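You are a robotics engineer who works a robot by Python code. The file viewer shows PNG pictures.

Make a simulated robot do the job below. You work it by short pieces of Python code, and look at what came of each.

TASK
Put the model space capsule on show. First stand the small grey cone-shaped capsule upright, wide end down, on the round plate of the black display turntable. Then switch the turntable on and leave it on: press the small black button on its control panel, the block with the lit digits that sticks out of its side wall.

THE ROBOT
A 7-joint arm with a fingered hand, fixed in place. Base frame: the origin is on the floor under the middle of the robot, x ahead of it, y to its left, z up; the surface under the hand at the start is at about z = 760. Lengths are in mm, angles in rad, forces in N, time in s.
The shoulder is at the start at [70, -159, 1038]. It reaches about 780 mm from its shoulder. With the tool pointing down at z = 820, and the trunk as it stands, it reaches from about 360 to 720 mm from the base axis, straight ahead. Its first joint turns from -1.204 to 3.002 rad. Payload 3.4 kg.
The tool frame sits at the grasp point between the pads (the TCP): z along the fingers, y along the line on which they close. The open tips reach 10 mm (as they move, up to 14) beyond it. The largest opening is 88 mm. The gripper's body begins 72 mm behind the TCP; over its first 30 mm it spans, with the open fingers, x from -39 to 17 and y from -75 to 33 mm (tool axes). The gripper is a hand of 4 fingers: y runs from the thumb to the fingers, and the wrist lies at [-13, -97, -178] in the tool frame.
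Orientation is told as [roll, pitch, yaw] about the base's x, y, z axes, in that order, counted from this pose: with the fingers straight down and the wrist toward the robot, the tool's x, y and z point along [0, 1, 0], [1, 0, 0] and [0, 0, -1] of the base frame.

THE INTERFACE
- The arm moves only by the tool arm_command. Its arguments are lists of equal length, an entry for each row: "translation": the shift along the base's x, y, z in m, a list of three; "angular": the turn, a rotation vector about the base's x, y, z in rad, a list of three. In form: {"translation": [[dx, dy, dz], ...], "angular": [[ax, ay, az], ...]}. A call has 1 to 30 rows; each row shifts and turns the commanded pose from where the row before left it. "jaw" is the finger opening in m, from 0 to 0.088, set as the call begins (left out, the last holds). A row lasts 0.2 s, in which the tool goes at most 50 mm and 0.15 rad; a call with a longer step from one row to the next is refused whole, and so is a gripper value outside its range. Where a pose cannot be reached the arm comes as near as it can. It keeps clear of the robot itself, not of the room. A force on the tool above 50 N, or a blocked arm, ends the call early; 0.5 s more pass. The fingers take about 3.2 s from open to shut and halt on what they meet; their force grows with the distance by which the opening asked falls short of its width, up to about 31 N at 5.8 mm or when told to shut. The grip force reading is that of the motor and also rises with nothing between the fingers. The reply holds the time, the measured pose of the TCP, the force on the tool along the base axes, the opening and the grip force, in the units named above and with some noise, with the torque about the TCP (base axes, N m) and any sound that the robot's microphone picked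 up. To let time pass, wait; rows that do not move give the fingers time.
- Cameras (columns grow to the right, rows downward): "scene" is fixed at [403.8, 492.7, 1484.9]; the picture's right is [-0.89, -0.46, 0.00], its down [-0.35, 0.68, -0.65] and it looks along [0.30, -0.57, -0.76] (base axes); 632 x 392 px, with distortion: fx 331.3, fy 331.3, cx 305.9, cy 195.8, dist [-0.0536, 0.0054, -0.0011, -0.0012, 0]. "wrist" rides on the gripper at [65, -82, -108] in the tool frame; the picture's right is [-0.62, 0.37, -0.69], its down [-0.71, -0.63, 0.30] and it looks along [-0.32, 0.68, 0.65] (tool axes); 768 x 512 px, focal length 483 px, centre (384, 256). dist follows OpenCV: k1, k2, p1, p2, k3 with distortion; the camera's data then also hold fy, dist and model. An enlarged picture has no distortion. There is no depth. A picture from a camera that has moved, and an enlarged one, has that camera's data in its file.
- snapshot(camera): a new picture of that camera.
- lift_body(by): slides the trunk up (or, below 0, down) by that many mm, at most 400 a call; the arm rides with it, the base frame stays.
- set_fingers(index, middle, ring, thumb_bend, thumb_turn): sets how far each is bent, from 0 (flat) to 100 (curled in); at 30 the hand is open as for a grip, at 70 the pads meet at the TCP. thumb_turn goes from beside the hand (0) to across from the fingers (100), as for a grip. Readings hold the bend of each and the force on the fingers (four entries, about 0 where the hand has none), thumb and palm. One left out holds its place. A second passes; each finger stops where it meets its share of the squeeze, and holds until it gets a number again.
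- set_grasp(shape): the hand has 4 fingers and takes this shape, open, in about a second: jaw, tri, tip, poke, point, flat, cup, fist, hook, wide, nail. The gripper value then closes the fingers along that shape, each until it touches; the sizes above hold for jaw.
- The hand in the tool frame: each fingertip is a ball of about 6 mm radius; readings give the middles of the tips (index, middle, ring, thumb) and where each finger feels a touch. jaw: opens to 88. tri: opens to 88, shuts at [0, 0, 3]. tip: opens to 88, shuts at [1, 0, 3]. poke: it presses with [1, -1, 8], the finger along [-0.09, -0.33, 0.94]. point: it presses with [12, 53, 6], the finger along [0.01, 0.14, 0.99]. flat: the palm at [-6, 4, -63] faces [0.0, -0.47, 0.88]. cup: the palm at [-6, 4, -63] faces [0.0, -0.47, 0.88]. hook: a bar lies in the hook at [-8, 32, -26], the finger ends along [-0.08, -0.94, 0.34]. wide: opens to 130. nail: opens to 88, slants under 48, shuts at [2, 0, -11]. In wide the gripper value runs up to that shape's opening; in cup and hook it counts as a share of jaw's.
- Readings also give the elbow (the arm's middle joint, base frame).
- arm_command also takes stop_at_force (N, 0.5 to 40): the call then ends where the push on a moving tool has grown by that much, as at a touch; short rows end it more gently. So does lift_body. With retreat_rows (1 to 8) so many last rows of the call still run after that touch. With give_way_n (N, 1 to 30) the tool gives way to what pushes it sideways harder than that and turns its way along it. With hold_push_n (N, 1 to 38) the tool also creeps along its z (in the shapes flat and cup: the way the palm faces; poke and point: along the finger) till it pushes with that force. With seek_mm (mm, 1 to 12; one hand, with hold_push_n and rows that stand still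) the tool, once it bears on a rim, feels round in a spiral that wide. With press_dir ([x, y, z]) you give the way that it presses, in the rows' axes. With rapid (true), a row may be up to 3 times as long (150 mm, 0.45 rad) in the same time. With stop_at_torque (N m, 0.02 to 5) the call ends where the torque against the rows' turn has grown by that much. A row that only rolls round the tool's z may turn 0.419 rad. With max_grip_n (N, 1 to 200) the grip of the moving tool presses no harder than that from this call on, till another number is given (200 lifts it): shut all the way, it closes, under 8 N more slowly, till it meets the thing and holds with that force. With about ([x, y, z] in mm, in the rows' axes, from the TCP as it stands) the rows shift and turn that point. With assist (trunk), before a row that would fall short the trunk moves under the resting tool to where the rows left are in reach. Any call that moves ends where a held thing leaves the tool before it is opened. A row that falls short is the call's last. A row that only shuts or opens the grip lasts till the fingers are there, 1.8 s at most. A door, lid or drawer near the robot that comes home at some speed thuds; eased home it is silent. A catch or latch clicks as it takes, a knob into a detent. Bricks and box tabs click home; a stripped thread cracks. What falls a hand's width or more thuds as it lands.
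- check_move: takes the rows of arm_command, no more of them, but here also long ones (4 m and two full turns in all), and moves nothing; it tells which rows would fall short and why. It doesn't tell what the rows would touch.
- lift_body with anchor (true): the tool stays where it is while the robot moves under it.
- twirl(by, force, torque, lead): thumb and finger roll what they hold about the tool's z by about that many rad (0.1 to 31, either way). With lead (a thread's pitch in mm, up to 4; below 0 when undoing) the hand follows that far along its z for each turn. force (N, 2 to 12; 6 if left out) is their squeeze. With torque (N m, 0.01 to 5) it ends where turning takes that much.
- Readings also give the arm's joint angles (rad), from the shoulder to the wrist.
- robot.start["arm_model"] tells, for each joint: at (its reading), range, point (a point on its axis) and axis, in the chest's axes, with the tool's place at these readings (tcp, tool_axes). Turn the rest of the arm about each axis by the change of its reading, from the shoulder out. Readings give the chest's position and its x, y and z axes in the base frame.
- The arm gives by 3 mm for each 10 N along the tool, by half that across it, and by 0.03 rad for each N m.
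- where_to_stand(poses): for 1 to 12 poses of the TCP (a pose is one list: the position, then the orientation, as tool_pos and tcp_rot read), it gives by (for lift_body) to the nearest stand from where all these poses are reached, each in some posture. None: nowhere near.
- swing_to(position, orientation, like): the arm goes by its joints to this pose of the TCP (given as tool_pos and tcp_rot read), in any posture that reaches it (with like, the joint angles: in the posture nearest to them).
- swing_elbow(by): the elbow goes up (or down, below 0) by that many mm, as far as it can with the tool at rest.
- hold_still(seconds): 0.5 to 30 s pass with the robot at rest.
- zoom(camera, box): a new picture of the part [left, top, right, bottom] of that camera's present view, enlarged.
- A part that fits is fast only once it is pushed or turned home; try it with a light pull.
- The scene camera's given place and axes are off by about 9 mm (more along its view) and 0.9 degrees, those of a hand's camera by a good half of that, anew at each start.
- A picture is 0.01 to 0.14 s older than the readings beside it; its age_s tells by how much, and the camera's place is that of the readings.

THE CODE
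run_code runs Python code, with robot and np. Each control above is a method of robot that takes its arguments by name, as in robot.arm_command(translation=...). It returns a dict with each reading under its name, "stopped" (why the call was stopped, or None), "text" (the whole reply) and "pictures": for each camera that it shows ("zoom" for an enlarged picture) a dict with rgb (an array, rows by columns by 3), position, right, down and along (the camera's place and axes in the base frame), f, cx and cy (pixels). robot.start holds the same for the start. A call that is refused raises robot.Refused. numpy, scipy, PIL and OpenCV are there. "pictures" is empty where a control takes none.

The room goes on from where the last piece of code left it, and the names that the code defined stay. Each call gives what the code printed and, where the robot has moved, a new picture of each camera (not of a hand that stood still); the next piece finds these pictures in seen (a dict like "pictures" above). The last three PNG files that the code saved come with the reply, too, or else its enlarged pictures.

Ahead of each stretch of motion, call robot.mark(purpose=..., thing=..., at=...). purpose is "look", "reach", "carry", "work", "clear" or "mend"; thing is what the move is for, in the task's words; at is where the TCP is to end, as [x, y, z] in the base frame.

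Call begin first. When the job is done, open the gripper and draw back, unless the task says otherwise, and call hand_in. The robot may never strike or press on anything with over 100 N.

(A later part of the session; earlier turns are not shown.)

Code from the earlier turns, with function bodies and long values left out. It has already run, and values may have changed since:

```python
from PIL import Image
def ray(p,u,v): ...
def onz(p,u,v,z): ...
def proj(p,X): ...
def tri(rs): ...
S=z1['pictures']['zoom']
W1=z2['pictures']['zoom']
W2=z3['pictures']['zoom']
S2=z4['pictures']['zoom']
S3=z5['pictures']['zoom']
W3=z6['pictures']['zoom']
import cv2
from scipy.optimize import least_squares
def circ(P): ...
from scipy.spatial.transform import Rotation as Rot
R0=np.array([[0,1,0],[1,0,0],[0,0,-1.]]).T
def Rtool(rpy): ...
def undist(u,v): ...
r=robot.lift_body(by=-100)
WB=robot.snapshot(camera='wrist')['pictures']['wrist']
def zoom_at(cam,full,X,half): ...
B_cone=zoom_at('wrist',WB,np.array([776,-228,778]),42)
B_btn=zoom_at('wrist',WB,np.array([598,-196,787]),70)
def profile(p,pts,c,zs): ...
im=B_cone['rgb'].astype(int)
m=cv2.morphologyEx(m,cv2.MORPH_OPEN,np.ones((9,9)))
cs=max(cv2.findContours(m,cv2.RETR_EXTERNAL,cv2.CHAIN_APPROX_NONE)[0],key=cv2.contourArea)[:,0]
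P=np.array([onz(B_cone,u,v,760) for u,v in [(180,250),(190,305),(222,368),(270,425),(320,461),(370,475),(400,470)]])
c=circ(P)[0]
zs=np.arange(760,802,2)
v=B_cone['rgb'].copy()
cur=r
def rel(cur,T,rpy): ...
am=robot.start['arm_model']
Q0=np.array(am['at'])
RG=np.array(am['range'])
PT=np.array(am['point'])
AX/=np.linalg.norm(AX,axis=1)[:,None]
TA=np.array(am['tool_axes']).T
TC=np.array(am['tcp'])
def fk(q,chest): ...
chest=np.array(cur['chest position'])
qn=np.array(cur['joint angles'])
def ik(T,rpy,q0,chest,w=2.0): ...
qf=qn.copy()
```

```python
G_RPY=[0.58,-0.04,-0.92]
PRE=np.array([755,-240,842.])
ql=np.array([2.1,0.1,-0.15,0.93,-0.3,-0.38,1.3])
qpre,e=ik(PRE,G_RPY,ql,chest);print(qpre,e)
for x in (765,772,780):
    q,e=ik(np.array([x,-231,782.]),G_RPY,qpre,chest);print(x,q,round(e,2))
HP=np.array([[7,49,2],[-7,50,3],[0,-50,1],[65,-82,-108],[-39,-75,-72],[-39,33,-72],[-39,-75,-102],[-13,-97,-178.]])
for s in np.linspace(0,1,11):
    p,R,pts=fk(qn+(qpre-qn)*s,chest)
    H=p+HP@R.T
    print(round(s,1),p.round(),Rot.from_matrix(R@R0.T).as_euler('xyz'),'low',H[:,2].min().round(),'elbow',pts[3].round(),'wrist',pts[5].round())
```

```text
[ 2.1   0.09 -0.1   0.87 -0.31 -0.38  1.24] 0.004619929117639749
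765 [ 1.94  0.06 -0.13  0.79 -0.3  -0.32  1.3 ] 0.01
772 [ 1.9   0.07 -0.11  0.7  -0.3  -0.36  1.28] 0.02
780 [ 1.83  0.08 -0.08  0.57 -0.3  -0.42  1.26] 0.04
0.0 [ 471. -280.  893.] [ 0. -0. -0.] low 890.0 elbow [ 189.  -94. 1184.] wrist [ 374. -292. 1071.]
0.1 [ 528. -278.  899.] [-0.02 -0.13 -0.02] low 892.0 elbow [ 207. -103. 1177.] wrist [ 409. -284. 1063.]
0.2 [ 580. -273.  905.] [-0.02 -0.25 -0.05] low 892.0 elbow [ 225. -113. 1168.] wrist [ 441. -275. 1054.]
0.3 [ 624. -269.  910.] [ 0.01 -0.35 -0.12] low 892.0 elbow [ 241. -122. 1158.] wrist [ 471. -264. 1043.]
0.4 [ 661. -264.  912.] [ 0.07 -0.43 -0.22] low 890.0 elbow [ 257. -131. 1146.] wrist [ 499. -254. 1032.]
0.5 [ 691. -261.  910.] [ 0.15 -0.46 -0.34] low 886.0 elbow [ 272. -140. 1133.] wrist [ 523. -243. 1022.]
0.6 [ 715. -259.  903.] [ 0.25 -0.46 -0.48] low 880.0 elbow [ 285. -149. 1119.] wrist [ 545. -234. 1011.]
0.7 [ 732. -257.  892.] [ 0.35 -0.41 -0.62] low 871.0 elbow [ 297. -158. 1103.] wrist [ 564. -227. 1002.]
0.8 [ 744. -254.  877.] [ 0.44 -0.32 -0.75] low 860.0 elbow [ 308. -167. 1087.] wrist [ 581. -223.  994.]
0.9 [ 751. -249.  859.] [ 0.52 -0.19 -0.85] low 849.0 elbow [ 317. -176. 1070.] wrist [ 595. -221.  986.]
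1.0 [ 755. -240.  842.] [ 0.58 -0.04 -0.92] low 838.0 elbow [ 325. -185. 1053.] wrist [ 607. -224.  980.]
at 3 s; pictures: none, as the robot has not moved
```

```python
robot.mark(purpose='reach',thing='small grey cone-shaped capsule',at=[770,-231,782])
r=robot.swing_to(position=list(PRE),orientation=G_RPY,like=list(qpre));print(r['text']);cur=r
WC=robot.snapshot(camera='wrist')['pictures']['wrist'];curC=r
C_cone=zoom_at('wrist',WC,np.array([772,-228,778]),90)
Image.fromarray(C_cone['rgb']).save('z0.png')
SC=robot.zoom(camera='scene',box=[270,85,390,165])['pictures']['zoom']
Image.fromarray(SC['rgb']).save('z1.png')
```

```text
t: 5.2
tool_pos: [756.3, -240.6, 841.0]
tcp_rot: [0.581, -0.038, -0.92]
force: [-1.1, -0.7, -0.4]
ft_torque: [0.01, 0.02, -0.01]
finger_gap: 86.2
finger_force: 0.1
shape: tri
bend: [31.0, 30.0, 95.0, 30.0, 97.0]
finger forces: [0.0, 0.0, 0.0, 0.0, 0.1, 0.0]
fingertips: [[7.0, 49.1, 2.2], [-6.7, 49.9, 3.3], [-21.0, -5.9, -45.7], [0.3, -50.0, 1.1]]
joint angles: [2.096, 0.08, -0.11, 0.874, -0.291, -0.375, 1.23]
elbow: [323.4, -185.0, 1053.9]
trunk travel left (down, up): [-560.0, 280.0]
chest position: [1.4, -0.6, 937.1]
chest axes: [[1.0, 0.0, -0.0011], [0.0, 1.0, 0.001], [0.0011, -0.001, 1.0]]
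at 5 s; pictures: scene, wrist, z0.png, z1.png
```

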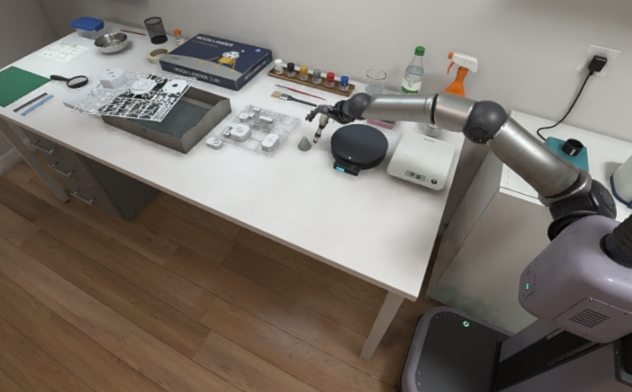

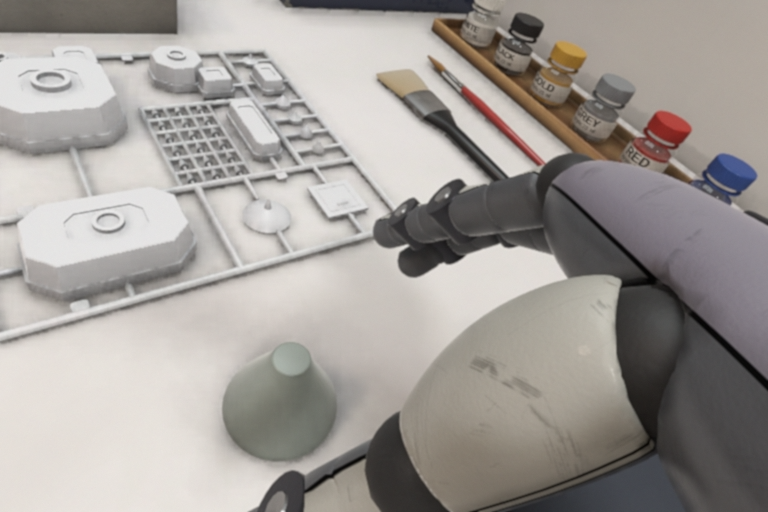

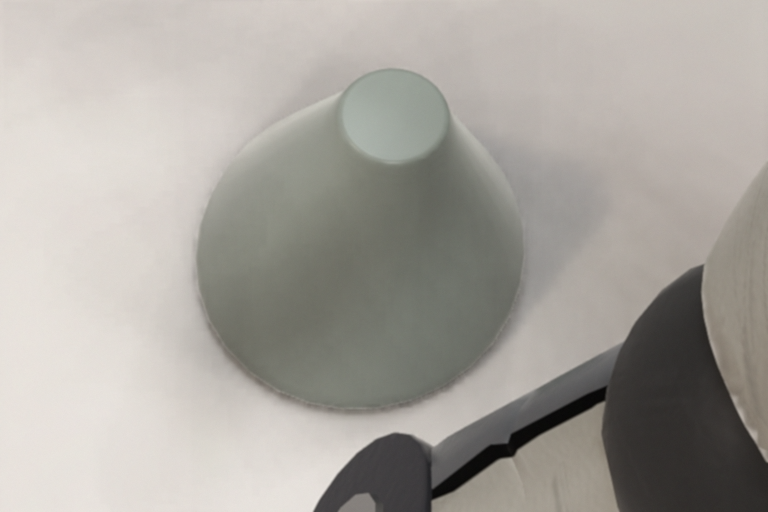

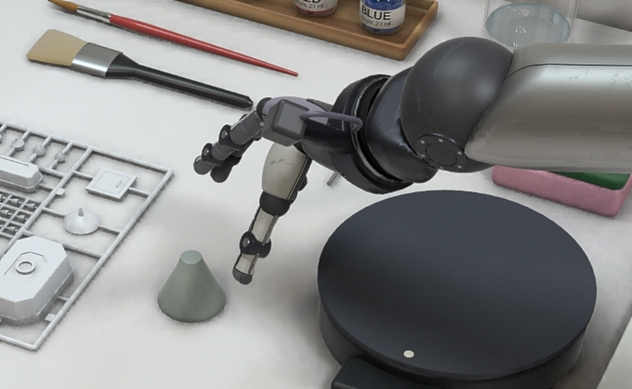

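```python
print(tri([ray(W2,483,159),ray(B_cone,492,170),ray(C_cone,394,116)]))
def tips(r): return np.array(r['tool_pos'])+np.array(r['fingertips'])@Rtool(r['tcp_rot']).T
C_t=robot.zoom(camera='wrist',box=[235,150,460,300])['pictures']['zoom']
SC2=robot.zoom(camera='scene',box=[288,106,358,152])['pictures']['zoom']
for i,p in enumerate([C_t,SC2]):
    v=p['rgb'].copy()
    for X,(a,b) in zip(tips(cur),proj(p,tips(cur))):
        rad=6*p['f']/((X-p['position'])@p['along'])
        cv2.circle(v,(int(a),int(b)),int(rad),(255,0,0),1);print(i,round(a),round(b),round(rad,1))
    Image.fromarray(v).save(f'z{i}.png')
```

```text
(array([ 781.39, -229.37,  795.68]), [2.5, 1.3, 2.9])
0 581 289 54.5
0 649 376 52.9
0 1025 796 81.5
0 165 1202 86.1
1 196 110 16.0
1 224 124 15.9
1 361 138 16.7
1 262 292 16.9
at 5 s; pictures: z0.png, z1.png
```

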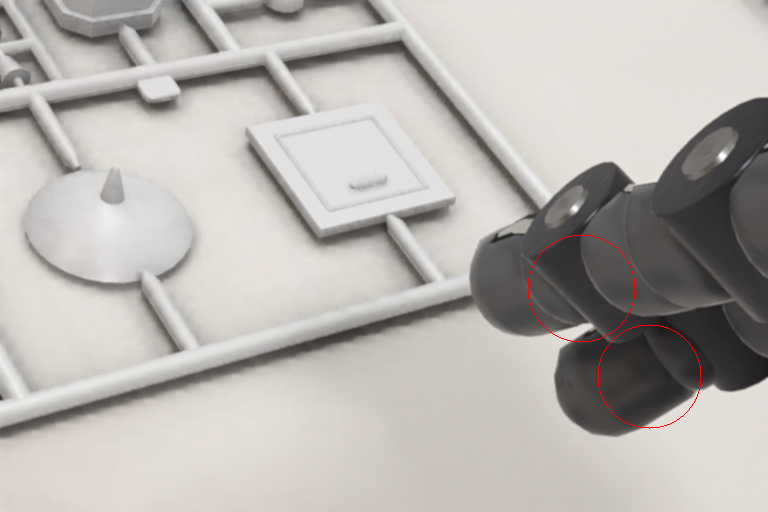

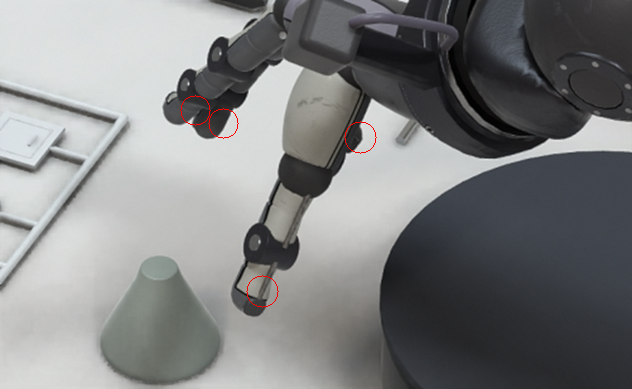

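```python
WA=robot.start['pictures']['wrist']
def corr(p,x):
    A=np.c_[p['right'],p['down'],p['along']]
    A2=A@Rot.from_rotvec(x[3:6]).as_matrix()
    q=dict(p);q['position']=p['position']+A@x[:3];q['right'],q['down'],q['along']=A2.T
    return q
def isS(p): return p['position'][2]>1400
obs={'top':[(W2,483,159),(B_cone,492,170),(C_cone,394,116),(S2,248,117)],
     'dot':[(W1,514,251),(B_btn,520.5,239.5),(S3,310.5,95)],
     'btn':[(W1,317,264),(B_btn,313,241),(S3,352,208)],
     'spike':[(C_t,115,169),(B_cone,746,223),(S,26,105)],
     'junc':[(B_cone,530,196),(W2,577,130),(WC,240,270)],
     'junc2':[(C_t,190,360),(B_cone,638,341),(W2,668,247)],
     'corner':[(SC2,125,118),(WA,396,173.5),(WB,464,132.5)]}
known=[(C_t,522,284,tips(curC)[0]),(C_t,608,383,tips(curC)[1]),(SC2,179,109,tips(curC)[0]),(SC2,208,123,tips(curC)[1]),(SC2,249,300,tips(curC)[3])]
basepts=[(W2,q) for q in [(240,215),(250,268),(285,325),(330,365),(395,389),(430,383)]]+[(S2,q) for q in [(164,240),(185,268),(215,281),(250,285),(290,279),(320,262),(337,238)]]+[(B_cone,q) for q in [(180,250),(190,305),(222,368),(270,425),(320,461),(370,475),(400,470)]]+[(C_cone,q) for q in [(196,265),(210,328),(260,383),(355,410),(440,390),(500,332),(524,260)]]
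platepts=[(W3,q) for q in [(360,55),(305,64),(591,310),(430,485),(196,225),(500,120),(550,428)]]+[(S,q) for q in [(249,170),(370,87),(513,182),(385,264)]]+[(B_btn,q) for q in [(640,148),(552,162),(767,172)]]+[(SC2,q) for q in [(380,300),(600,150),(440,193)]]
def solve(fw=2.0):
    names=list(obs)
    def res(x):
        C=lambda p:corr(p,x[6:12] if isS(p) else x[:6])
        out=[x[:3]/3,x[3:6]/0.006,x[6:9]/7,x[9:12]/0.011]
        def e(p,u,v,X,s):
            q=C(p);d=(X-q['position'])@q['along']
            return (proj(q,X)[0]-[u,v])*d/q['f']/s
        for i,n in enumerate(names):
            X=x[17+3*i:20+3*i]
            for p,u,v in obs[n]: out.append(e(p,u,v,X,0.8))
        for p,u,v,X in known: out.append(e(p,u,v,X,fw))
        out.append([(np.linalg.norm(onz(C(p),*q,x[12])[:2]-x[17:19])-x[13])/1.2 for p,q in basepts])
        out.append([(np.linalg.norm(onz(C(p),*q,x[22])[:2]-x[14:16])-x[16])/2 for p,q in platepts])
        return np.concatenate(out)
    x0=np.r_[np.zeros(12),760,24,612,-291,91,np.concatenate([tri([ray(*o) for o in obs[n]])[0] for n in names])]
    s=least_squares(res,x0,x_scale='jac');x=s.x
    sd=np.sqrt(np.diag(np.linalg.inv(s.jac.T@s.jac)))
    print('rms',np.sqrt(np.mean(s.fun**2)).round(2),'wrist',x[:3],np.degrees(x[3:6]),'scene',x[6:9],np.degrees(x[9:12]))
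    print('table z,R',x[12:14],sd[12],'plate',x[14:17])
    for i,n in enumerate(names): print(' ',n,x[17+3*i:20+3*i],sd[17+3*i:20+3*i])
    return x
for fw in (50,2,1): X=solve(fw)
```

```text
rms 0.42 wrist [5.06 2.12 1.7 ] [0.26 0.42 0.31] scene [ 4.18 -2.61 -3.27] [-0.13  0.19  0.7 ]
table z,R [769.8   23.51] 2.9140322623379555 plate [ 611.91 -295.2    90.76]
  top [ 774.58 -233.98  807.11] [2.19 1.38 2.91]
  dot [ 612.67 -213.08  805.05] [2.03 1.48 3.06]
  btn [ 592.41 -194.26  791.37] [2.06 1.55 3.21]
  spike [ 879.75 -269.65  785.53] [2.8  1.66 3.08]
  junc [ 848.15 -243.09  772.51] [3.   1.55 3.37]
  junc2 [ 850.15 -271.46  771.54] [2.85 1.56 3.31]
  corner [ 847.42 -345.81  775.57] [2.8  1.71 3.19]
rms 0.5 wrist [3.22 0.33 3.94] [0.11 0.6  0.56] scene [ 1.71 -2.51 -3.55] [-0.14  0.13  0.89]
table z,R [767.68  23.68] 1.755389781233258 plate [ 614.71 -294.93   90.95]
  top [ 778.15 -234.46  805.  ] [1.31 1.31 1.79]
  dot [ 615.68 -212.62  802.86] [1.5  1.34 1.73]
  btn [ 595.42 -193.65  789.24] [1.55 1.39 1.88]
  spike [ 883.92 -270.94  783.26] [1.88 1.55 2.18]
  junc [ 851.6  -243.99  770.65] [2.35 1.47 2.51]
  junc2 [ 853.35 -272.42  769.75] [2.22 1.49 2.44]
  corner [ 851.45 -347.2   772.99] [1.99 1.62 2.22]
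rms 0.59 wrist [ 3.49 -0.47  6.02] [-0.02  0.59  0.65] scene [ 0.42 -5.32 -1.53] [-0.26  0.15  0.89]
table z,R [766.6   23.74] 1.451665958783922 plate [ 616.12 -295.63   90.8 ]
  top [ 779.59 -235.63  803.83] [1.   1.21 1.49]
  dot [ 617.2  -213.42  802.05] [1.3  1.21 1.37]
  btn [ 596.91 -194.41  788.6 ] [1.35 1.26 1.54]
  spike [ 885.57 -272.42  781.69] [1.6  1.43 1.91]
  junc [ 852.79 -245.31  769.51] [2.19 1.37 2.3 ]
  junc2 [ 854.46 -273.72  768.6 ] [2.07 1.4  2.22]
  corner [ 853.14 -348.61  771.33] [1.73 1.51 1.93]
at 5 s; pictures: none, as the robot has not moved
```

```python
X=solve(2)
Rg=Rtool(G_RPY)
axis=np.array([778.3,-234.7])
off=Rg@np.array([0.2,0,6.5]);print(off)
GT=np.r_[axis-off[:2],786.5];print(GT)
def rows(cur,T,rpy,n):
    t,a=map(np.array,rel(cur,T,rpy))
    s=np.linspace(0,1,n+1);w=np.diff(3*s**2-2*s**3)
    return dict(translation=[list(t*k) for k in w],angular=[list(a*k) for k in w])
mv=rows(cur,GT,G_RPY,7)
ck=robot.check_move(**mv)['text'];print(ck)
if ck.startswith('every'):
    robot.mark(purpose='reach',thing='small grey cone-shaped capsule',at=list(GT))
    r=robot.arm_command(**mv,jaw=0.062,stop_at_force=5);print(r['text']);cur=r;curD=r
    WD=robot.snapshot(camera='wrist')['pictures']['wrist']
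    D_cone=zoom_at('wrist',corr(WD,X[:6]),np.array([778,-234,782]),135)
    SD=robot.zoom(camera='scene',box=[278,118,338,162])['pictures']['zoom']
    Image.fromarray(D_cone['rgb']).save('z0.png');Image.fromarray(SD['rgb']).save('z1.png')
```

```text
rms 0.5 wrist [3.22 0.33 3.94] [0.11 0.6  0.56] scene [ 1.71 -2.51 -3.55] [-0.14  0.13  0.89]
table z,R [767.68  23.68] 1.755389781233258 plate [ 614.71 -294.93   90.95]
  top [ 778.15 -234.46  805.  ] [1.31 1.31 1.79]
  dot [ 615.68 -212.62  802.86] [1.5  1.34 1.73]
  btn [ 595.42 -193.65  789.24] [1.55 1.39 1.88]
  spike [ 883.92 -270.94  783.26] [1.88 1.55 2.18]
  junc [ 851.6  -243.99  770.65] [2.35 1.47 2.51]
  junc2 [ 853.35 -272.42  769.75] [2.22 1.49 2.44]
  corner [ 851.45 -347.2   772.99] [1.99 1.62 2.22]
[ 3.1   2.09 -5.32]
[ 775.2  -236.79  786.5 ]
every row is in reach
fingertips at the last pose, as now bent (base frame): [[809.0, -271.0, 792.0], [801.0, -279.0, 783.0], [735.0, -257.0, 814.0], [744.0, -196.0, 785.0]]
t: 8.8
tool_pos: [775.7, -235.4, 787.1]
tcp_rot: [0.579, -0.038, -0.92]
force: [-0.2, 0.3, 0.3]
ft_torque: [0.0, -0.01, -0.01]
finger_gap: 61.8
finger_force: 0.1
shape: tri
bend: [42.0, 42.0, 95.0, 43.0, 99.0]
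finger forces: [0.0, 0.0, 0.1, 0.0, 0.0, 0.1]
fingertips: [[7.4, 36.5, 4.2], [-7.2, 36.8, 2.2], [-21.0, -5.9, -45.7], [-0.1, -38.5, 2.8]]
joint angles: [1.888, 0.079, -0.108, 0.661, -0.276, -0.386, 1.243]
elbow: [343.0, -182.2, 994.7]
joints allow a turn about the tool's z of: [0.175, -0.698]
trunk travel left (down, up): [-560.0, 280.0]
chest position: [1.5, -0.5, 937.1]
chest axes: [[1.0, 0.0, -0.0012], [0.0, 1.0, 0.001], [0.0012, -0.001, 1.0]]
at 9 s; pictures: scene, wrist, z0.png, z1.png
```

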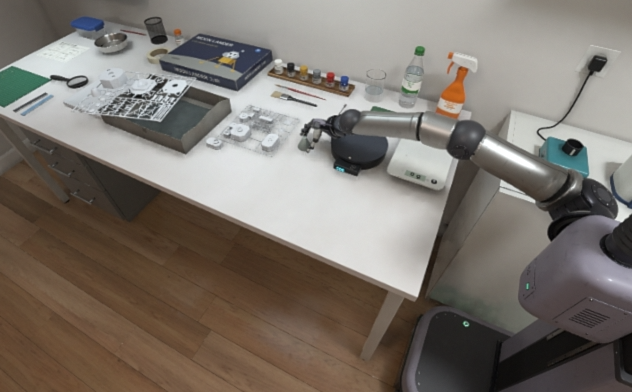

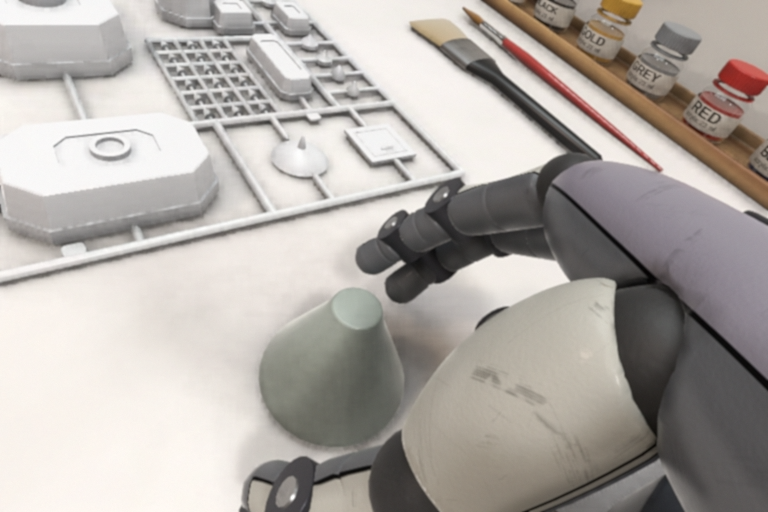

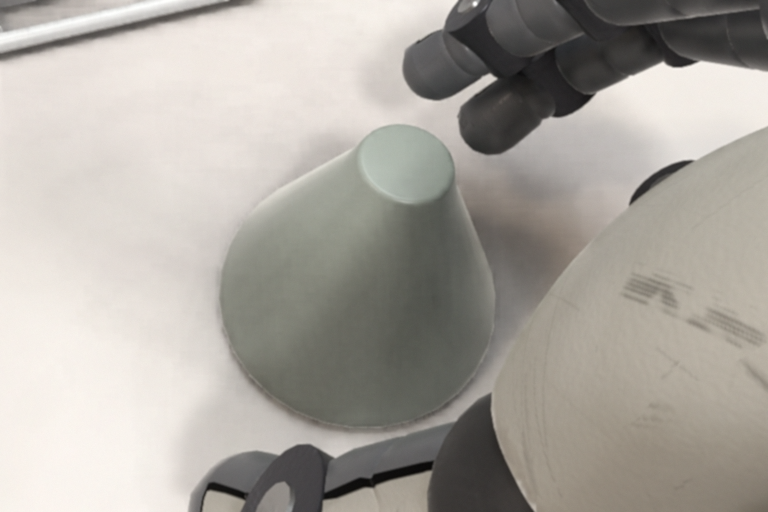

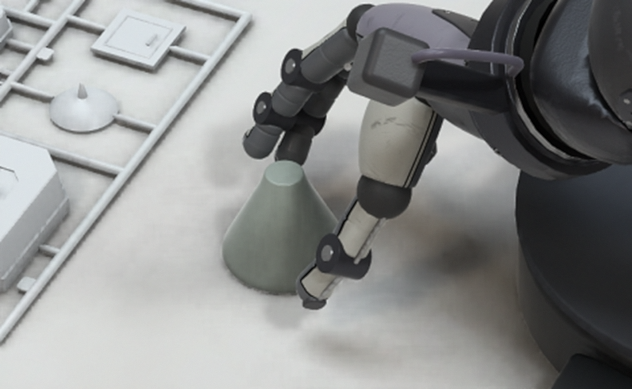

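```python
obs['top']+=[(D_cone,406,164),(SD,284,173)]
obs['spike']+=[(WD,302.5,136.5),(SD,81,83)]
obs['junc']+=[(WD,273,213.5),(SD,124,173)]
obs['junc2']+=[(WD,330,201),(SD,159,129)]
obs['corner']+=[(WD,460,173.5),(SD,247,17)]
tD=tips(curD)
known+=[(D_cone,433,68,tD[0]),(D_cone,489,123,tD[1]),(SD,258,144,tD[0]),(SD,312,292,tD[3])]
basepts+=[(D_cone,q) for q in [(220,298),(232,356),(280,408),(358,429),(430,412),(475,372),(495,310)]]
for fw in (50,2,1): X=solve(fw)
X=solve(1.5)
print(tD)
for i,(p,xx) in enumerate([(D_cone,X[:6]),(SD,X[6:12])]):
    v=p['rgb'].copy();p=corr(p,xx)
    for P,(a,b) in zip(tD,proj(p,tD)):
        cv2.circle(v,(int(a),int(b)),int(6*p['f']/((P-p['position'])@p['along'])),(255,0,0),1)
    an=np.linspace(0,6.283,60)
    for a,b in proj(p,np.c_[X[17]+X[13]*np.cos(an),X[18]+X[13]*np.sin(an),X[12]+0*an]): cv2.circle(v,(int(a),int(b)),1,(0,0,255),-1)
    Image.fromarray(v).save(f'z{i}.png')
ey=Rg[:2,1]/np.linalg.norm(Rg[:2,1]);ex=np.array([-ey[1],ey[0]])
print('tips rel. cone (lateral, closing, height)');print(np.c_[(tD[:,:2]-X[17:19])@ex,(tD[:,:2]-X[17:19])@ey,tD[:,2]-X[12]])
```

```text
rms 0.57 wrist [5.16 1.55 2.53] [0.28 0.39 0.61] scene [ 8.63 -2.57 -4.38] [-0.13 -0.17  0.67]
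table z,R [769.24  23.7 ] 2.7626544079136535 plate [ 613.85 -294.8    90.82]
  top [ 777.09 -234.02  806.32] [2.   1.35 2.75]
  dot [ 614.56 -212.68  804.52] [1.95 1.45 2.96]
  btn [ 594.16 -193.7   791.12] [2.   1.51 3.11]
  spike [ 883.66 -270.43  784.03] [2.41 1.58 2.86]
  junc [ 850.53 -243.38  772.22] [2.36 1.49 2.93]
  junc2 [ 851.7  -271.53  771.78] [2.31 1.5  2.91]
  corner [ 852.44 -346.97  773.38] [2.2  1.62 2.86]
rms 0.61 wrist [4.21 0.77 4.49] [0.19 0.47 0.73] scene [ 6.21 -3.01 -3.39] [-0.16 -0.15  0.81]
table z,R [767.6   23.78] 1.5913334634932808 plate [ 615.58 -294.98   90.89]
  top [ 779.14 -234.63  804.7 ] [1.13 1.25 1.61]
  dot [ 616.48 -212.8   802.79] [1.39 1.26 1.56]
  btn [ 596.09 -193.75  789.4 ] [1.43 1.3  1.7 ]
  spike [ 885.87 -271.42  782.35] [1.55 1.45 1.95]
  junc [ 852.73 -244.22  770.53] [1.49 1.37 1.94]
  junc2 [ 853.81 -272.41  770.08] [1.47 1.39 1.94]
  corner [ 854.39 -347.94  771.65] [1.47 1.52 1.93]
rms 0.68 wrist [4.62 0.4  6.64] [0.08 0.43 0.76] scene [ 4.94 -6.09 -1.09] [-0.3 -0.1  0.8]
table z,R [766.36  23.8 ] 1.3234666793256582 plate [ 616.63 -295.85   90.71]
  top [ 780.14 -235.86  803.41] [0.88 1.1  1.33]
  dot [ 617.64 -213.83  801.82] [1.18 1.12 1.25]
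  btn [ 597.23 -194.76  788.58] [1.22 1.15 1.41]
  spike [ 886.93 -272.77  780.71] [1.33 1.3  1.68]
  junc [ 853.76 -245.53  769.01] [1.28 1.22 1.68]
  junc2 [ 854.81 -273.71  768.55] [1.28 1.25 1.68]
  corner [ 855.37 -349.18  770.02] [1.29 1.39 1.67]
rms 0.63 wrist [4.32 0.6  5.23] [0.15 0.46 0.75] scene [ 5.63 -3.9  -2.59] [-0.2  -0.13  0.81]
table z,R [767.17  23.79] 1.4665082220556158 plate [ 615.99 -295.27   90.84]
  top [ 779.53 -235.05  804.25] [1.01 1.2  1.48]
  dot [ 616.93 -213.13  802.43] [1.3  1.21 1.41]
  btn [ 596.54 -194.07  789.08] [1.34 1.24 1.56]
  spike [ 886.29 -271.9   781.79] [1.45 1.4  1.84]
  junc [ 853.14 -244.68  770.  ] [1.39 1.32 1.82]
  junc2 [ 854.2  -272.87  769.55] [1.38 1.34 1.83]
  corner [ 854.77 -348.39  771.09] [1.39 1.47 1.82]
[[ 804.54 -259.26  789.02]
 [ 794.27 -267.75  782.72]
 [ 737.63 -255.7   813.62]
 [ 753.6  -203.99  783.24]]
tips rel. cone (lateral, closing, height)
[[  5.23  34.41  21.85]
 [ -8.08  34.95  15.55]
 [-45.84  -8.95  46.44]
 [ -1.81 -40.42  16.07]]
at 9 s; pictures: z0.png, z1.png
```

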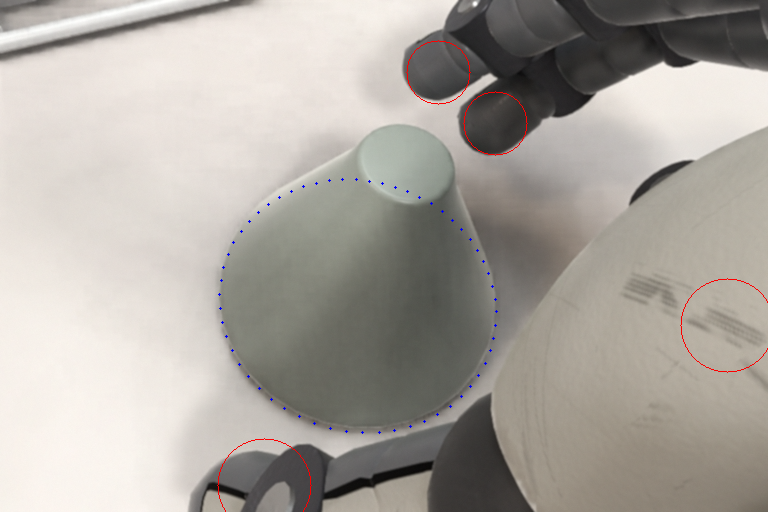

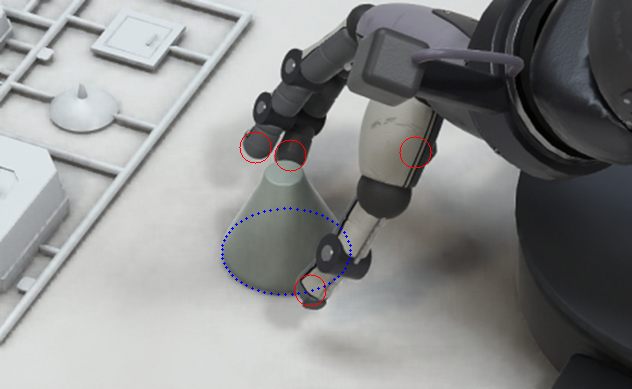

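```python
d=np.r_[1.2*ex+1.8*ey,-3.0]/1000
dr=(Rot.from_euler('xyz',[0.58,-0.015,-0.92])*Rot.from_euler('xyz',G_RPY).inv()).as_rotvec()
mv=dict(translation=[list(d/2)]*2+[[0,0,0]]*10,angular=[list(dr/2)]*2+[[0,0,0]]*10)
ck=robot.check_move(**mv)['text'];print(ck)
def look(Xp,half=135,sbox=[278,118,338,162]):
    Wn=robot.snapshot(camera='wrist')['pictures']['wrist']
    a=zoom_at('wrist',corr(Wn,X[:6]),np.array(Xp),half)
    b=robot.zoom(camera='scene',box=sbox)['pictures']['zoom']
    Image.fromarray(a['rgb']).save('z0.png');Image.fromarray(b['rgb']).save('z1.png')
    return Wn,a,b
if ck.startswith('every'):
    robot.mark(purpose='reach',thing='small grey cone-shaped capsule',at=list(np.array(cur['tool_pos'])+d*1000))
    r=robot.arm_command(**mv,jaw=0.0,max_grip_n=5);print(r['text']);cur=r;curE=r
    WE,E_cone,SE=look([778,-234,782])
```

```text
every row is in reach
fingertips at the last pose, as now bent (base frame): [[804.0, -261.0, 786.0], [795.0, -269.0, 779.0], [738.0, -258.0, 812.0], [754.0, -206.0, 782.0]]
t: 11.8
tool_pos: [777.5, -238.7, 785.5]
tcp_rot: [0.582, -0.022, -0.918]
force: [-0.8, -0.8, 0.8]
mean force: [-0.23, 0.08, 0.8]
ft_torque: [-0.01, 0.0, 0.01]
finger_gap: 21.4
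finger_force: 4.4
shape: tri
bend: [62.0, 60.0, 100.0, 59.0, 100.0]
finger forces: [1.7, 2.4, 0.1, 0.0, 4.2, 0.0]
fingertips: [[6.9, 14.3, 2.7], [-6.8, 17.1, 3.6], [-20.5, -5.2, -53.1], [-0.1, -20.3, 3.2]]
touch: [[6.6, 10.2, 4.2], [-5.7, 13.8, 7.6], -, [-0.1, -15.6, 5.1]]
joint angles: [1.864, 0.096, -0.079, 0.613, -0.267, -0.417, 1.215]
elbow: [345.3, -186.5, 990.6]
joints allow a turn about the tool's z of: [0.175, -0.698]
trunk travel left (down, up): [-560.0, 280.0]
chest position: [1.2, -0.5, 937.1]
chest axes: [[1.0, 0.0, -0.0009], [0.0, 1.0, 0.0009], [0.0009, -0.0009, 1.0]]
at 12 s; pictures: scene, wrist, z0.png, z1.png
```

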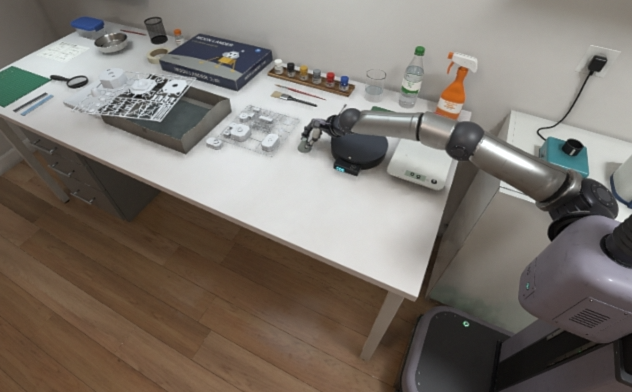

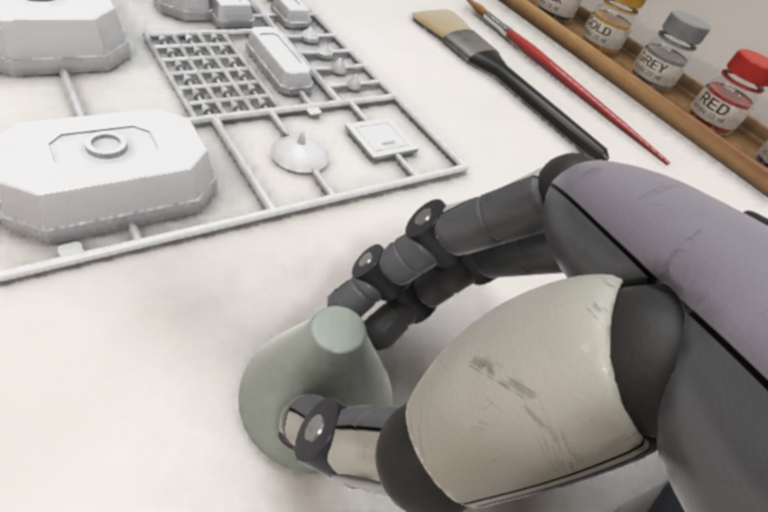

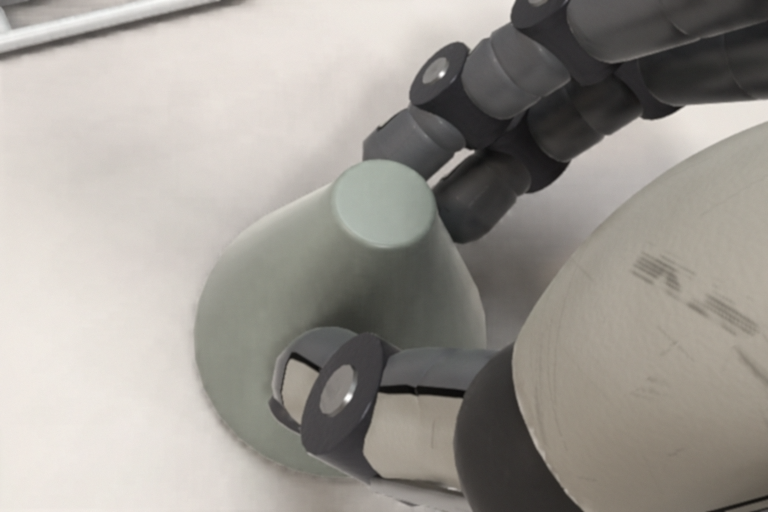

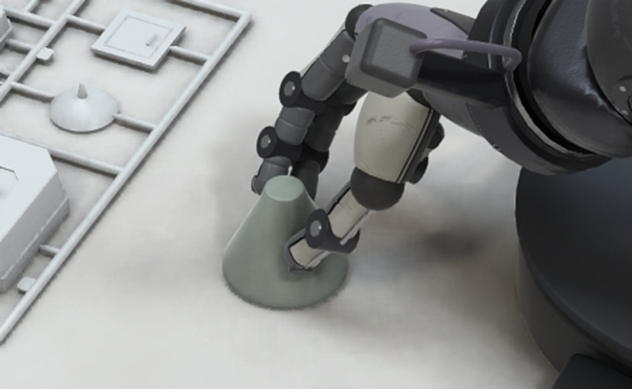

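```python
print(tips(cur))
RPY=[0.58,-0.018,-0.92]
L=np.array(cur['tool_pos'])+[-12,-4,55]
mv=rows(cur,L,RPY,7)
ck=robot.check_move(**mv)['text'];print(ck)
for yaw in (-0.92,-0.6,-0.4,-1.3):
    t,a=rel(cur,L,RPY)
    print(yaw,robot.check_move(translation=[t,list((np.array([615,-297,840])-L)/1000),[0,0,-0.02]],angular=[a,[0,0,yaw+0.92],[0,0,0]])['text'])
    q=np.array(cur['joint angles'])
    for s in np.linspace(0,1,6):
        q,e=ik(L+s*(np.array([615,-297,830])-L),[0.58,-0.018,-0.92+s*(yaw+0.92)],q,chest);print('   ',q)
if ck.startswith('every'):
    robot.mark(purpose='carry',thing='small grey cone-shaped capsule',at=[616,-298,821])
    r=robot.arm_command(**mv);print(r['text']);cur=r;curF=r
    WF,F_cone,SF=look(np.array([778,-234,782])+[-12,-4,55],sbox=[280,105,350,156])
```

```text
[[ 791.92 -245.63  787.35]
 [ 785.03 -254.65  779.13]
 [ 737.11 -262.12  818.47]
 [ 766.54 -221.61  782.33]]
every row is in reach
fingertips at the last pose, as now bent (base frame): [[779.0, -249.0, 841.0], [771.0, -257.0, 833.0], [724.0, -265.0, 872.0], [753.0, -224.0, 837.0]]
-0.92 every row is in reach
fingertips at the last pose, as now bent (base frame): [[628.0, -303.0, 821.0], [621.0, -311.0, 812.0], [573.0, -319.0, 851.0], [603.0, -279.0, 816.0]]
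    [ 2.02  0.11 -0.07  0.72 -0.27 -0.47  1.18]
    [ 2.17  0.11 -0.12  1.02 -0.28 -0.32  1.2 ]
    [ 2.29  0.12 -0.15  1.24 -0.29 -0.2   1.2 ]
    [ 2.38  0.13 -0.19  1.42 -0.3  -0.11  1.19]
    [ 2.47  0.15 -0.22  1.57 -0.32 -0.03  1.17]
    [ 2.54  0.17 -0.26  1.71 -0.33  0.04  1.15]
-0.6 every row is in reach
fingertips at the last pose, as now bent (base frame): [[630.0, -298.0, 821.0], [625.0, -308.0, 812.0], [583.0, -330.0, 851.0], [598.0, -283.0, 816.0]]
    [ 2.02  0.11 -0.07  0.72 -0.27 -0.47  1.18]
    [ 2.17  0.18 -0.04  1.01 -0.3  -0.31  1.1 ]
    [ 2.29  0.26 -0.02  1.21 -0.35 -0.21  1.01]
    [ 2.39  0.37 -0.    1.37 -0.41 -0.15  0.93]
    [ 2.48  0.48 -0.    1.5  -0.48 -0.12  0.84]
    [ 2.58  0.6  -0.01  1.61 -0.55 -0.11  0.75]
-0.4 every row is in reach
fingertips at the last pose, as now bent (base frame): [[630.0, -294.0, 821.0], [628.0, -306.0, 812.0], [590.0, -336.0, 851.0], [596.0, -286.0, 816.0]]
    [ 2.02  0.11 -0.07  0.72 -0.27 -0.47  1.18]
    [ 2.17  0.22  0.    1.   -0.32 -0.31  1.04]
    [ 2.28  0.35  0.08  1.19 -0.39 -0.24  0.89]
    [ 2.36  0.51  0.14  1.32 -0.46 -0.22  0.74]
    [ 2.43  0.68  0.18  1.42 -0.53 -0.24  0.59]
    [ 2.5   0.84  0.22  1.5  -0.58 -0.31  0.43]
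-1.3 every row is in reach
fingertips at the last pose, as now bent (base frame): [[625.0, -308.0, 821.0], [614.0, -313.0, 812.0], [568.0, -302.0, 851.0], [610.0, -276.0, 816.0]]
    [ 2.02  0.11 -0.07  0.72 -0.27 -0.47  1.18]
    [ 2.17  0.04 -0.19  1.02 -0.25 -0.33  1.31]
    [ 2.26 -0.03 -0.29  1.24 -0.22 -0.24  1.4 ]
    [ 2.33 -0.11 -0.36  1.41 -0.18 -0.18  1.47]
    [ 2.38 -0.17 -0.41  1.56 -0.15 -0.13  1.52]
    [ 2.42 -0.24 -0.45  1.69 -0.11 -0.1   1.57]
t: 13.5
tool_pos: [766.6, -239.1, 824.8]
tcp_rot: [0.581, -0.019, -0.919]
force: [-0.6, -0.6, 0.0]
ft_torque: [-0.01, 0.03, 0.02]
finger_gap: 1.1
finger_force: 0.1
shape: tri
bend: [69.0, 70.0, 95.0, 67.0, 100.0]
finger forces: [0.1, 0.1, 0.0, 0.0, 0.0, 0.1]
fingertips: [[7.9, 4.8, 3.7], [-6.7, 5.2, 3.0], [-22.1, -6.4, -45.6], [-0.3, -8.4, 2.2]]
joint angles: [2.005, 0.094, -0.086, 0.747, -0.265, -0.426, 1.201]
elbow: [337.3, -190.2, 1028.4]
joints allow a turn about the tool's z of: [0.175, -1.222]
trunk travel left (down, up): [-560.0, 280.0]
chest position: [1.5, -0.6, 937.1]
chest axes: [[1.0, 0.0, -0.0012], [0.0, 1.0, 0.001], [0.0012, -0.001, 1.0]]
stopped in row 5: the held thing left the tool; the commanded pose is now the measured one
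at 13 s; pictures: scene, wrist, z0.png, z1.png
```

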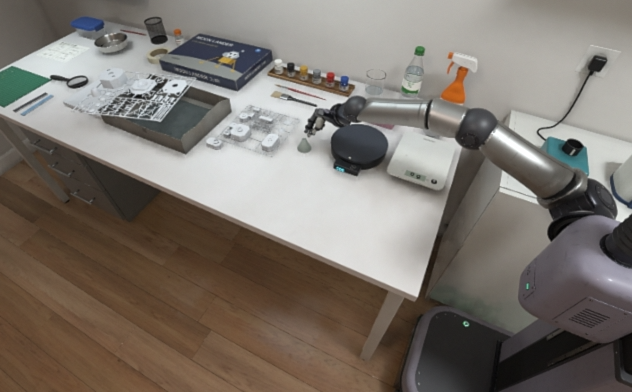

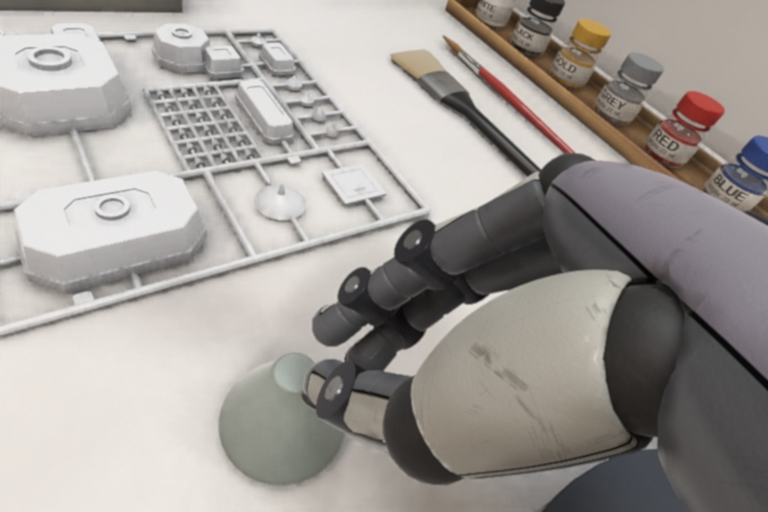

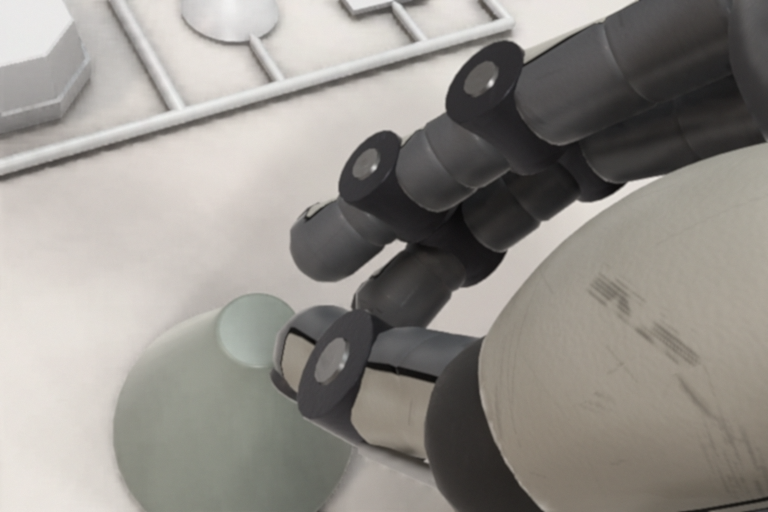

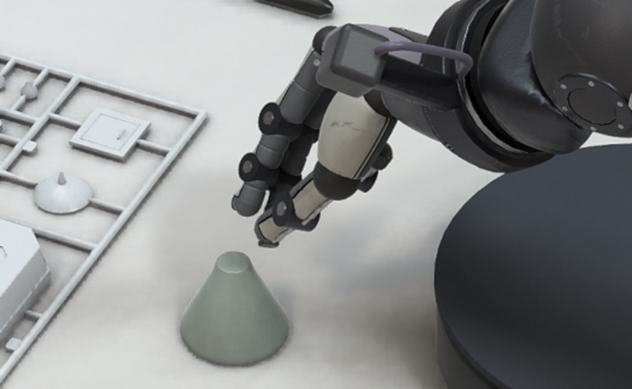

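```python
xs=X[6:12];xw=X[:6]
for nm,p,u,v in (('D',SD,284,173),('E',SE,284,188),('F',SF,233,263)):
    print(nm,onz(corr(p,xs),u,v,X[19]))
for nm,p,u,v in (('D',D_cone,406,164),('E',E_cone,384,204),('F',F_cone,257,331)):
    print(nm,onz(corr(p,xw),u,v,X[19]))
print('E',tri([ray(corr(SE,xs),284,188),ray(corr(E_cone,xw),384,204)]))
print('F',tri([ray(corr(SF,xs),233,263),ray(corr(F_cone,xw),257,331)]))
topE=tri([ray(corr(SE,xs),284,188),ray(corr(E_cone,xw),384,204)])[0]
P=np.array([onz(corr(E_cone,xw),u,v,X[12]) for u,v in [(195,335),(204,390),(240,442),(300,475),(486,335)]]);print('E base',circ(P))
tc=np.array(curE['tool_pos'])+np.array([[6.6,10.2,4.2],[-5.7,13.8,7.6],[-0.1,-15.6,5.1]])@Rtool(curE['tcp_rot']).T
print(np.c_[(tc-topE)[:,:2]@ex,(tc-topE)[:,:2]@ey,tc[:,2]-X[12]])
tE=tips(curE);print(np.c_[(tE-topE)[:,:2]@ex,(tE-topE)[:,:2]@ey,tE[:,2]-X[12]])
# silhouette by luminance
g=B_cone['rgb'].astype(float)
m=(g[...,0]<192).astype(np.uint8);m[:110]=0;m[:,532:]=0;m[400:,:240]=0;m[480:]=0
m=cv2.morphologyEx(m,cv2.MORPH_OPEN,cv2.getStructuringElement(cv2.MORPH_ELLIPSE,(25,25)))
cs=max(cv2.findContours(m,cv2.RETR_EXTERNAL,cv2.CHAIN_APPROX_NONE)[0],key=cv2.contourArea)[:,0]
pB=corr(B_cone,xw)
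cB=circ(np.array([onz(pB,u,v,X[12]) for u,v in [(180,250),(190,305),(222,368),(270,425),(320,461),(370,475),(400,470)]]))[0]
o=pB['position'];D=np.array([ray(pB,u,v)[1] for u,v in cs])
side=np.cross(np.r_[cB-o[:2],0],[0,0,1])[:2]
for h in np.arange(0,40,1.0):
    Pp=(o+D*((X[12]+h-o[2])/D[:,2])[:,None])[:,:2]-cB
    rr=np.linalg.norm(Pp,axis=1);sd=Pp@side/np.linalg.norm(side)/rr
    print(h,rr[sd>0.6].min().round(1),rr[sd<-0.6].min().round(1),end=' | ')
v=B_cone['rgb'].copy();cv2.drawContours(v,[cs[:,None]],-1,(255,0,0),1)
a=proj(pB,np.array([np.r_[cB,X[12]],np.r_[cB,X[12]+37]]));ang=np.degrees(np.arctan2(a[1,0]-a[0,0],a[0,1]-a[1,1]))
Image.fromarray(B_cone['rgb']).rotate(ang,center=(370,280),resample=Image.BICUBIC).crop((130,60,610,500)).resize((1200,1100),Image.BICUBIC).save('z0.png')
```

```text
D [ 779.86 -234.98  804.25]
E [ 776.12 -227.64  804.25]
F [ 776.68 -226.64  804.25]
D [ 779.72 -234.54  804.25]
E [ 775.12 -227.98  804.25]
F [ 777.07 -226.81  804.25]
E (array([ 776.19, -228.56,  803.18]), [0.5, 0.5])
F (array([ 776.96, -226.86,  804.08]), [0.2, 0.2])
E base (array([ 774.9, -228.2]), np.float64(23.8), np.float64(0.04))
[[ 2.74 19.04 18.67]
 [-5.66 22.87  9.15]
 [-2.41 -6.65 13.67]]
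[[  2.18  23.11  20.18]
 [ -8.77  26.11  11.96]
 [-51.43   3.03  51.29]
 [ -3.46 -11.38  15.15]]
0.0 23.6 24.0 | 1.0 24.2 23.9 | 2.0 23.7 23.7 | 3.0 23.3 23.5 | 4.0 22.8 23.0 | 5.0 22.2 22.5 | 6.0 21.7 22.1 | 7.0 21.2 21.6 | 8.0 20.8 21.1 | 9.0 20.2 20.6 | 10.0 19.8 20.1 | 11.0 19.2 19.6 | 12.0 18.7 19.1 | 13.0 18.3 18.6 | 14.0 17.8 18.1 | 15.0 17.3 17.6 | 16.0 16.8 17.1 | 17.0 16.3 16.6 | 18.0 15.8 16.0 | 19.0 15.3 15.6 | 20.0 14.8 15.1 | 21.0 14.3 14.6 | 22.0 13.9 14.1 | 23.0 13.4 13.6 | 24.0 12.9 13.1 | 25.0 12.4 12.6 | 26.0 11.9 12.1 | 27.0 11.4 11.6 | 28.0 10.9 11.1 | 29.0 10.4 10.6 | 30.0 9.9 10.1 | 31.0 9.4 9.6 | 32.0 9.0 9.1 | 33.0 8.7 8.8 | 34.0 8.4 8.4 | 35.0 8.0 8.1 | 36.0 7.7 8.0 | 37.0 7.7 8.1 | 38.0 7.0 7.1 | 39.0 5.3 5.5 |
at 13 s; pictures: z0.png
```

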